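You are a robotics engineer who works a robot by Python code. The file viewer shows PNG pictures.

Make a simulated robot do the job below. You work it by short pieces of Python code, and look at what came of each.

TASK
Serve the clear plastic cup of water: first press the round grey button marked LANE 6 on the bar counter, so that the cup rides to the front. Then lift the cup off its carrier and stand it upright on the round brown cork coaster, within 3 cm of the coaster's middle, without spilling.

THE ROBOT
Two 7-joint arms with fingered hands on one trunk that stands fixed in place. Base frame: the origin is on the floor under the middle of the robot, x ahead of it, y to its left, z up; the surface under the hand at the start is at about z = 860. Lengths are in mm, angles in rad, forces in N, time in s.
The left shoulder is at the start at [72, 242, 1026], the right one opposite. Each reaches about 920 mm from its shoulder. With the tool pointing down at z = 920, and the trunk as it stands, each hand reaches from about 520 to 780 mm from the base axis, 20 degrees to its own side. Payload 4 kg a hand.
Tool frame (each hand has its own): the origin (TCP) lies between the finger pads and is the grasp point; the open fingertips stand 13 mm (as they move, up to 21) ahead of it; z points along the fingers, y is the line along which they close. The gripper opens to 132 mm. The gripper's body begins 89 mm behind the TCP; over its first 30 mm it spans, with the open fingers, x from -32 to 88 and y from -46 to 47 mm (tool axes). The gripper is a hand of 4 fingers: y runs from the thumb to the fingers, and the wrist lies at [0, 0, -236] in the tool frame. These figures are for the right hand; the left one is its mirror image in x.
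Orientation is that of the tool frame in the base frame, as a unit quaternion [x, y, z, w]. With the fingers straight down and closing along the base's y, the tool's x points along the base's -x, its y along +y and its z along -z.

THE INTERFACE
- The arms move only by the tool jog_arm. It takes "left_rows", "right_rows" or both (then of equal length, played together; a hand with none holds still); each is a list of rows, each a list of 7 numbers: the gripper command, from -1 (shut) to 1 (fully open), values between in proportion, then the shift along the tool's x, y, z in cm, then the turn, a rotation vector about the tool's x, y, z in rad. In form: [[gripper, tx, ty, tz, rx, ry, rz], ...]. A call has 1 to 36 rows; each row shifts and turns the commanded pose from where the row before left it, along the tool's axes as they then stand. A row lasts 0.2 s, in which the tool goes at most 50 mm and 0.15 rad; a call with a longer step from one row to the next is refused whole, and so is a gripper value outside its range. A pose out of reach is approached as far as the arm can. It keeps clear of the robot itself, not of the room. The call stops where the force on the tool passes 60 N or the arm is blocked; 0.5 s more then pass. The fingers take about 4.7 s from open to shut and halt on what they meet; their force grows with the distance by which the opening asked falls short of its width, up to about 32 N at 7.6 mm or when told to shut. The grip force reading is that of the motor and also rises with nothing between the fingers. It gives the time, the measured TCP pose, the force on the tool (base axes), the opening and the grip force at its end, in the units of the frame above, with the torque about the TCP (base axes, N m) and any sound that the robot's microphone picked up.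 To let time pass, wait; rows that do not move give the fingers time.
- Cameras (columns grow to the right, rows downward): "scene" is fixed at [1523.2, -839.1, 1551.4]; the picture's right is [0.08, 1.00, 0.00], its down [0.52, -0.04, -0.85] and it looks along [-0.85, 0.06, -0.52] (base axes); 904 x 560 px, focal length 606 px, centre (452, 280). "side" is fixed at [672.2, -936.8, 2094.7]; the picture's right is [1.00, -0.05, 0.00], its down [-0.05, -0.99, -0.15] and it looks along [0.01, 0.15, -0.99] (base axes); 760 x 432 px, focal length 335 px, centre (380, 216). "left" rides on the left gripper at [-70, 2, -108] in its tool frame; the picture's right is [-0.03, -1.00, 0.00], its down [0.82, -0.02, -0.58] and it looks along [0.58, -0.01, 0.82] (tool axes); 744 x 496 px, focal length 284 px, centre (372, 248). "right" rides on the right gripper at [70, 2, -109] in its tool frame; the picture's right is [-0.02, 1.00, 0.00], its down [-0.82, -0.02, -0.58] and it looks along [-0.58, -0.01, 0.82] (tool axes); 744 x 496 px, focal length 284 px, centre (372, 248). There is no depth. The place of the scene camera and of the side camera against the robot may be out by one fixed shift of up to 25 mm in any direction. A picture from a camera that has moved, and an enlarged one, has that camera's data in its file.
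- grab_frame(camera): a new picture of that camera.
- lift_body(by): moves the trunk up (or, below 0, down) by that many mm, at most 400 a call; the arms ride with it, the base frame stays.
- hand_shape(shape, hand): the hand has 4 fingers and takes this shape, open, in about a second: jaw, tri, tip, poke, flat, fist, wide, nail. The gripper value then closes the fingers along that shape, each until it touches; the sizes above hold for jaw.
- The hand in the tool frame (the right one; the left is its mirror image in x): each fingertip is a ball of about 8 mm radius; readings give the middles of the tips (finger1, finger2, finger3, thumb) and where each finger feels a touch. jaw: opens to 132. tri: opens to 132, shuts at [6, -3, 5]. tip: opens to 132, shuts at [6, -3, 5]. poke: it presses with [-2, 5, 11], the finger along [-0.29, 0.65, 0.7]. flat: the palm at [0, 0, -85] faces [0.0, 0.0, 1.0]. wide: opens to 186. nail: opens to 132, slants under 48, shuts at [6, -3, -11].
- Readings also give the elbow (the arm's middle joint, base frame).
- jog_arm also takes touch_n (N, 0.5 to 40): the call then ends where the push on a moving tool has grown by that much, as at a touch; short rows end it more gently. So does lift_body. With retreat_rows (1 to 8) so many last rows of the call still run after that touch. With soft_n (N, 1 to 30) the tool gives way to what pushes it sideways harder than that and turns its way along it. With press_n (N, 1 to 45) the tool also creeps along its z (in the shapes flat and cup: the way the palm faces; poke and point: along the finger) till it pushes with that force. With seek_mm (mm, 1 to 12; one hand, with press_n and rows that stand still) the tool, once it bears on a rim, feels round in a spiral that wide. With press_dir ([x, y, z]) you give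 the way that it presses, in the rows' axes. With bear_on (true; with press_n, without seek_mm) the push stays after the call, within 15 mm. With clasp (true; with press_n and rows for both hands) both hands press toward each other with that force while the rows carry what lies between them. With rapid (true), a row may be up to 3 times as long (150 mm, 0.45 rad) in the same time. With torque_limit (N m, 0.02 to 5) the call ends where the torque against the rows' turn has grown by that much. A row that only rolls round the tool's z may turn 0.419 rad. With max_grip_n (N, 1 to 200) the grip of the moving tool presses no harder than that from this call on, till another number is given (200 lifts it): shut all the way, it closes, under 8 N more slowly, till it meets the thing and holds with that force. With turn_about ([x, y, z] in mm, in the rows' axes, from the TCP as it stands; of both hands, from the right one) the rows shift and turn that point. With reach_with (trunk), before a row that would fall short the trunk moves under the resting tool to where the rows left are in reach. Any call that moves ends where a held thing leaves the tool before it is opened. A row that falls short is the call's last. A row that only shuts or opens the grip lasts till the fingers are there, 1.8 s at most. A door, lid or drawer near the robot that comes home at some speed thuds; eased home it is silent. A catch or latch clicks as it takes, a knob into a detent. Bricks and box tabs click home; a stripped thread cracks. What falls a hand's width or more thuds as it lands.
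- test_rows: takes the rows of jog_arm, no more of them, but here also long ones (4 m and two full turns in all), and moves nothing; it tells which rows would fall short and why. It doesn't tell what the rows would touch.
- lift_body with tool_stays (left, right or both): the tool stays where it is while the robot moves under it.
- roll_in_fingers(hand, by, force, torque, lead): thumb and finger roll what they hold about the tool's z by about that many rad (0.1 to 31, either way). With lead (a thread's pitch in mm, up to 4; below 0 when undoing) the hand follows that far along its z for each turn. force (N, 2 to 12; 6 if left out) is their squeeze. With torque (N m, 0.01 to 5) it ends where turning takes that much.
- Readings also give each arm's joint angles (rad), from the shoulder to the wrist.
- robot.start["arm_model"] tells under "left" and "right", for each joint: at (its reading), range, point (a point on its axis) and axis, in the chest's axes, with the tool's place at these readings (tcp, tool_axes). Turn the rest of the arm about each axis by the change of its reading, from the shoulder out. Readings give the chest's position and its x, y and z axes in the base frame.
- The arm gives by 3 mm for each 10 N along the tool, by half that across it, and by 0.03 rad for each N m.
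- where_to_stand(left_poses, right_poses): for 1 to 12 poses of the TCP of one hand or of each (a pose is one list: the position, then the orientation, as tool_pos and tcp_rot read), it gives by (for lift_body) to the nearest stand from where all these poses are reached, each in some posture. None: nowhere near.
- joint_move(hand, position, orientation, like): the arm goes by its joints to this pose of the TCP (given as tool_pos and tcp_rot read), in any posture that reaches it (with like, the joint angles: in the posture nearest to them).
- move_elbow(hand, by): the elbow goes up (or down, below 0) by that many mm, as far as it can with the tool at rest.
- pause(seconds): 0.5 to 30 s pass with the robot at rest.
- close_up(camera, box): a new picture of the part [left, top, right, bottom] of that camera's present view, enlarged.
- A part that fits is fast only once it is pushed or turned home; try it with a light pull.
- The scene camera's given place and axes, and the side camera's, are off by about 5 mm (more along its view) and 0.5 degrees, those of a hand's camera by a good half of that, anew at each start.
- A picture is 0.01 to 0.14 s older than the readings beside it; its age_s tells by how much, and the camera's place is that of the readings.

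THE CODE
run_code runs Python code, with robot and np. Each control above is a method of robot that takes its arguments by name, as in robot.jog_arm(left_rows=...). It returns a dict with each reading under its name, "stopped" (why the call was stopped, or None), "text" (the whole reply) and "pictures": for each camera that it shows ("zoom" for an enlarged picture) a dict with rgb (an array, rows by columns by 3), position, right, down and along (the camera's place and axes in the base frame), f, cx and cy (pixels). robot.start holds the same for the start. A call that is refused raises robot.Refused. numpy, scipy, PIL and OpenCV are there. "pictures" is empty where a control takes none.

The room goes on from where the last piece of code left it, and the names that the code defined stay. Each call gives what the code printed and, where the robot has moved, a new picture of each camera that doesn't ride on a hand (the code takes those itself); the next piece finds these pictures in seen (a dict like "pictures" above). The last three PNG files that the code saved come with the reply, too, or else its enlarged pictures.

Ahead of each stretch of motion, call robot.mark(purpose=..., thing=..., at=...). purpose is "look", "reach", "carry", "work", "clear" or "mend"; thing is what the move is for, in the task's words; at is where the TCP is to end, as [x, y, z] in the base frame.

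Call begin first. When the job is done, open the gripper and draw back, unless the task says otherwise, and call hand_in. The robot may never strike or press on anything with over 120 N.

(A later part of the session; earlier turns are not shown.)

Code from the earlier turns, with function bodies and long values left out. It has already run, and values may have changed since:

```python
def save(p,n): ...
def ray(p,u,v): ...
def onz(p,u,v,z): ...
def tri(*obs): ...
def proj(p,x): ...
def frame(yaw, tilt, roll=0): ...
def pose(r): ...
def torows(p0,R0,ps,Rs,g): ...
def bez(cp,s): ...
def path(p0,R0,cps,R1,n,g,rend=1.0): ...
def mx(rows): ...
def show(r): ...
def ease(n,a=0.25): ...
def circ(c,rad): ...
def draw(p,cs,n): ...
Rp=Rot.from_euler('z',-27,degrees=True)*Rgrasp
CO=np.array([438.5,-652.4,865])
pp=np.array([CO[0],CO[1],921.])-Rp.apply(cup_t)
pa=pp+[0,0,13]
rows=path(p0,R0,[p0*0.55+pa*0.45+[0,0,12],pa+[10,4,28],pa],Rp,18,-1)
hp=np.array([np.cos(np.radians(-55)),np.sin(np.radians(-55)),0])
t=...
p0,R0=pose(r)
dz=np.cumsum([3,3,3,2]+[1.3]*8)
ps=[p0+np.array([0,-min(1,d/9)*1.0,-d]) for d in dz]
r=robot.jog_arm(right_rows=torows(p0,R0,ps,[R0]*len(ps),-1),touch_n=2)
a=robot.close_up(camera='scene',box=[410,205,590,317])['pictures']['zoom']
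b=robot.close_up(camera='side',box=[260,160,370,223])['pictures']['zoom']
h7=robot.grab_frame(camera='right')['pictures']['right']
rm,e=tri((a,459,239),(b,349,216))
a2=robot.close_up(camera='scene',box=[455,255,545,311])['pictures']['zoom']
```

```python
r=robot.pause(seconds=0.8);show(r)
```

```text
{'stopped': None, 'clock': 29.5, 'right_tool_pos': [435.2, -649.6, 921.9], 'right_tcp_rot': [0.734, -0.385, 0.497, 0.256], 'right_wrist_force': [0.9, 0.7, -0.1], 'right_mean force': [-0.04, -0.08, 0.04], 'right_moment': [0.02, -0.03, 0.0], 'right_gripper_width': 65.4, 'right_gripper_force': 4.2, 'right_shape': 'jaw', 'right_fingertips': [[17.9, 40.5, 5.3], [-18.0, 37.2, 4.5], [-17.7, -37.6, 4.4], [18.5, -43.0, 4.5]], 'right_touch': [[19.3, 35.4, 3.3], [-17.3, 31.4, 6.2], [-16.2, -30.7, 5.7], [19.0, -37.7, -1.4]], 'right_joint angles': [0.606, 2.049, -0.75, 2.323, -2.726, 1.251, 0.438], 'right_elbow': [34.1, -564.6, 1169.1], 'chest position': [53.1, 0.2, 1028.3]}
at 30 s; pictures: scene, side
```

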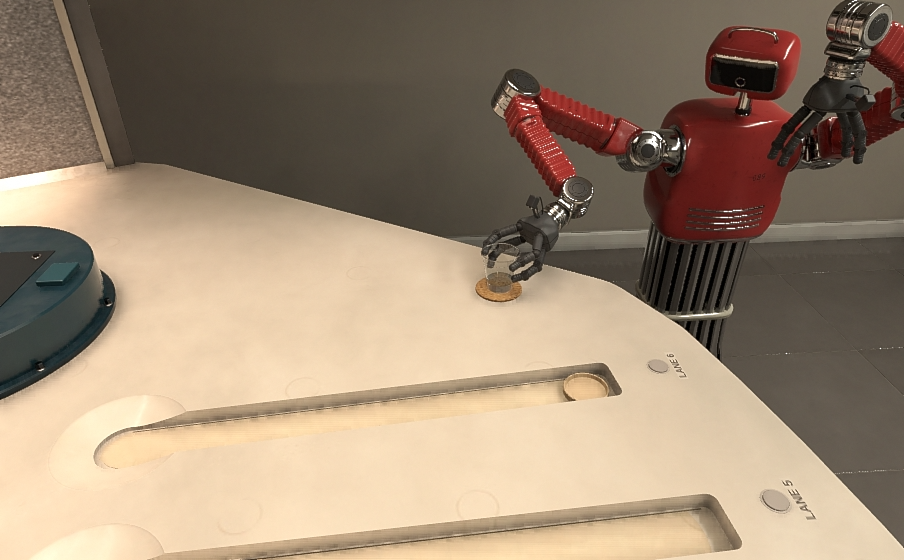

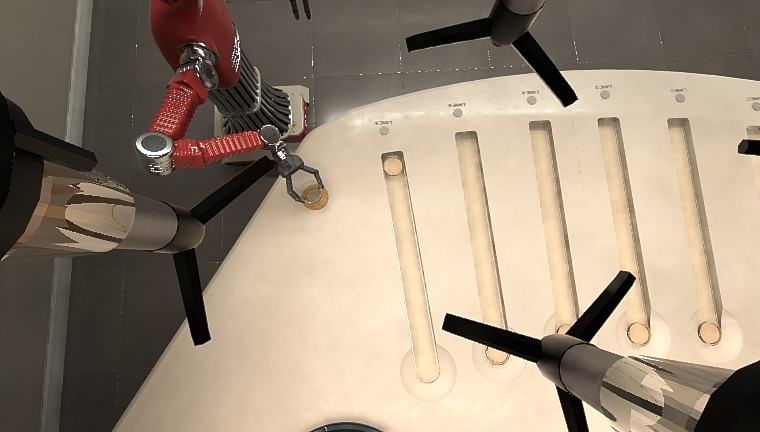

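```python
p0,R0=pose(r);pe=p0-hp*50+[0,0,160]
robot.mark(purpose='clear',thing='clear plastic cup of water',at=[float(v) for v in pe.round()])
r=robot.jog_arm(right_rows=[[0.7,0,0,0,0,0,0]]);show(r)
if r['right_gripper_width']>102:
    p0,R0=pose(r)
    rows=path(p0,R0,[p0-hp*40+[0,0,55],pe],frame(-55,42),12,1);print(mx(rows))
    t=robot.test_rows(right_rows=rows)['text'];print(t)
    if t.startswith('every row'):
        r=robot.jog_arm(right_rows=rows);show(r);print(r['text'][-100:])
a=robot.close_up(camera='scene',box=[410,205,590,317])['pictures']['zoom'];save(a,'a.png')
b=robot.close_up(camera='side',box=[260,160,370,223])['pictures']['zoom'];save(b,'b.png')
h8=robot.grab_frame(camera='right')['pictures']['right'];save(h8,'c.png')
```

```text
{'stopped': None, 'clock': 31.4, 'right_tool_pos': [435.2, -648.7, 921.2], 'right_tcp_rot': [0.734, -0.385, 0.497, 0.256], 'right_wrist_force': [0.7, -0.3, 0.4], 'right_mean force': [0.04, 0.01, -0.03], 'right_moment': [0.03, -0.01, 0.0], 'right_gripper_width': 112.2, 'right_gripper_force': 0.0, 'right_shape': 'jaw', 'right_fingertips': [[18.1, 63.8, 5.3], [-17.9, 64.6, 5.9], [-18.8, -63.4, 5.6], [19.4, -64.5, 5.8]], 'right_joint angles': [0.604, 2.046, -0.747, 2.321, -2.726, 1.253, 0.436], 'right_elbow': [39.3, -565.4, 1166.3], "right joints allow a turn about the tool's z of": [2.967, -4.014], 'chest position': [53.1, 0.2, 1028.3]}
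(np.float64(1.94), np.float64(0.035))
every row is in reach
right fingertips at the last pose, as now bent (base frame): [[363.0, -658.0, 1091.0], [350.0, -639.0, 1064.0], [454.0, -566.0, 1063.0], [469.0, -586.0, 1091.0]]
{'stopped': None, 'clock': 34.2, 'right_tool_pos': [405.8, -609.4, 1079.7], 'right_tcp_rot': [0.812, -0.419, 0.36, 0.188], 'right_wrist_force': [0.5, 0.8, -0.2], 'right_moment': [-0.02, 0.03, 0.01], 'right_gripper_width': 131.9, 'right_gripper_force': 0.1, 'right_shape': 'jaw', 'right_fingertips': [[18.1, 74.2, 5.4], [-17.6, 73.8, 4.8], [-17.9, -73.6, 5.8], [18.7, -74.2, 5.9]], 'right_joint angles': [0.733, 2.311, -0.316, 2.119, -1.679, 1.232, -0.239], 'right_elbow': [-21.5, -509.7, 1239.0], "right joints allow a turn about the tool's z of": [3.316, -2.793], 'chest position': [53.0, 0.1, 1028.4]}
 0.1, 1028.4]
chest axes: [[0.9796, 0.0001, -0.2009], [0.0, 1.0, 0.0002], [0.2009, -0.0002, 0.9796]]
at 34 s; pictures: scene, side, a.png, b.png, c.png
```

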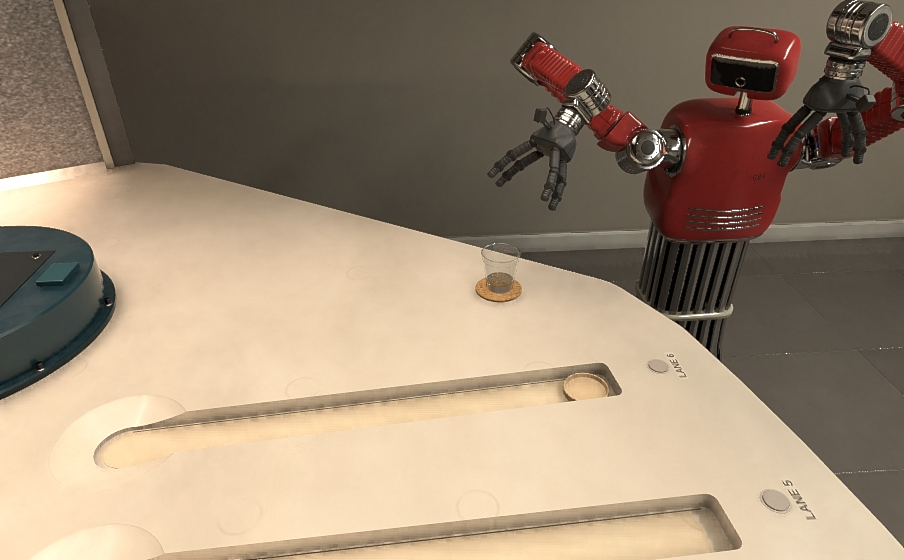

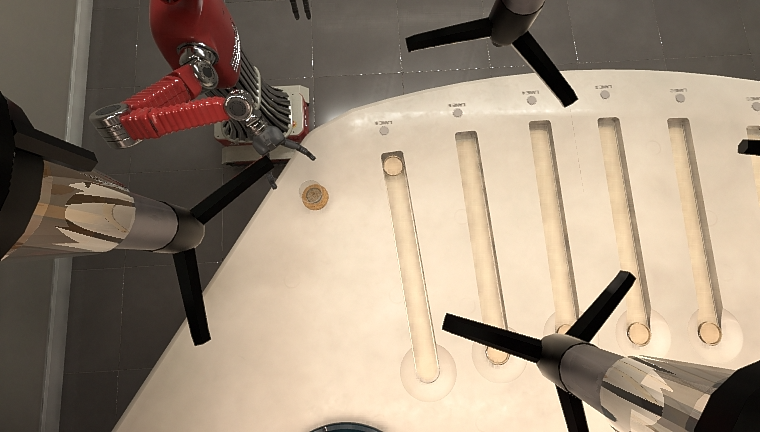

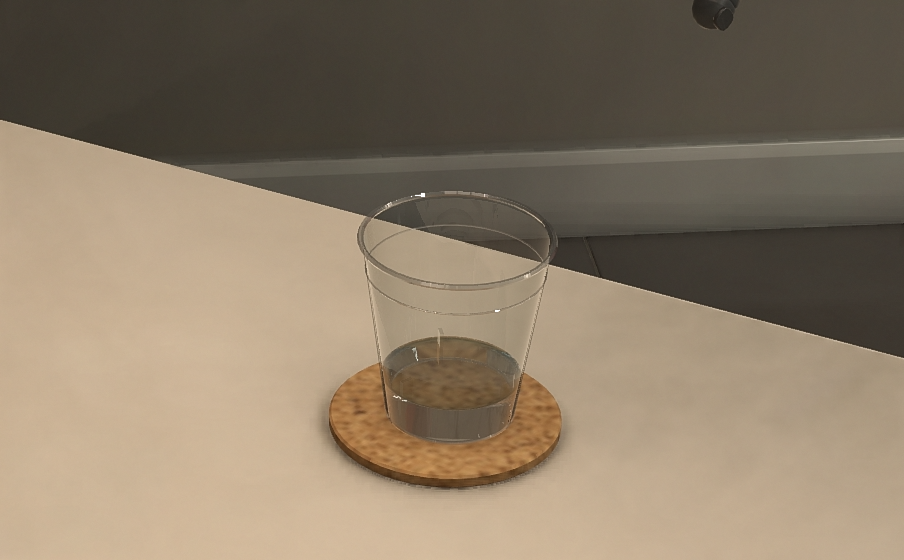

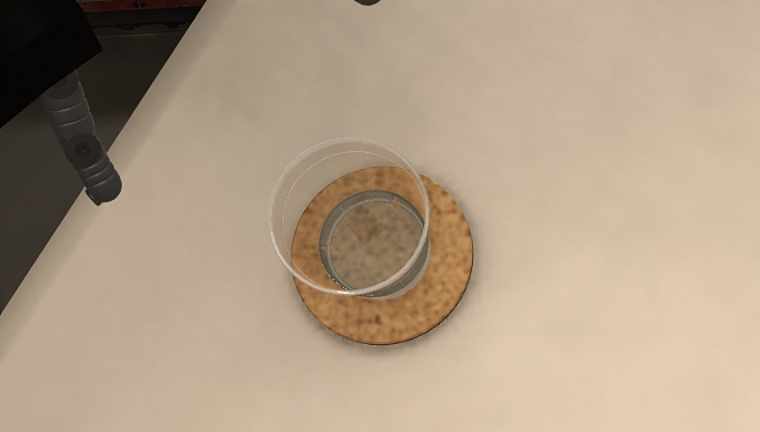

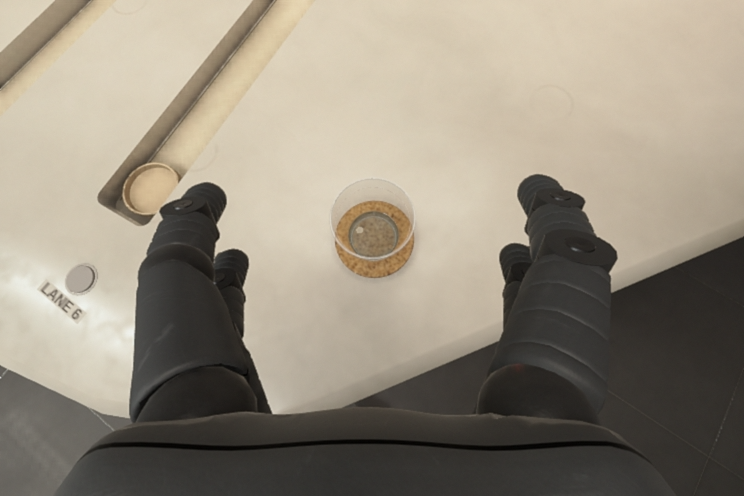

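Request:
hand_in()

```text
Handed in.
```

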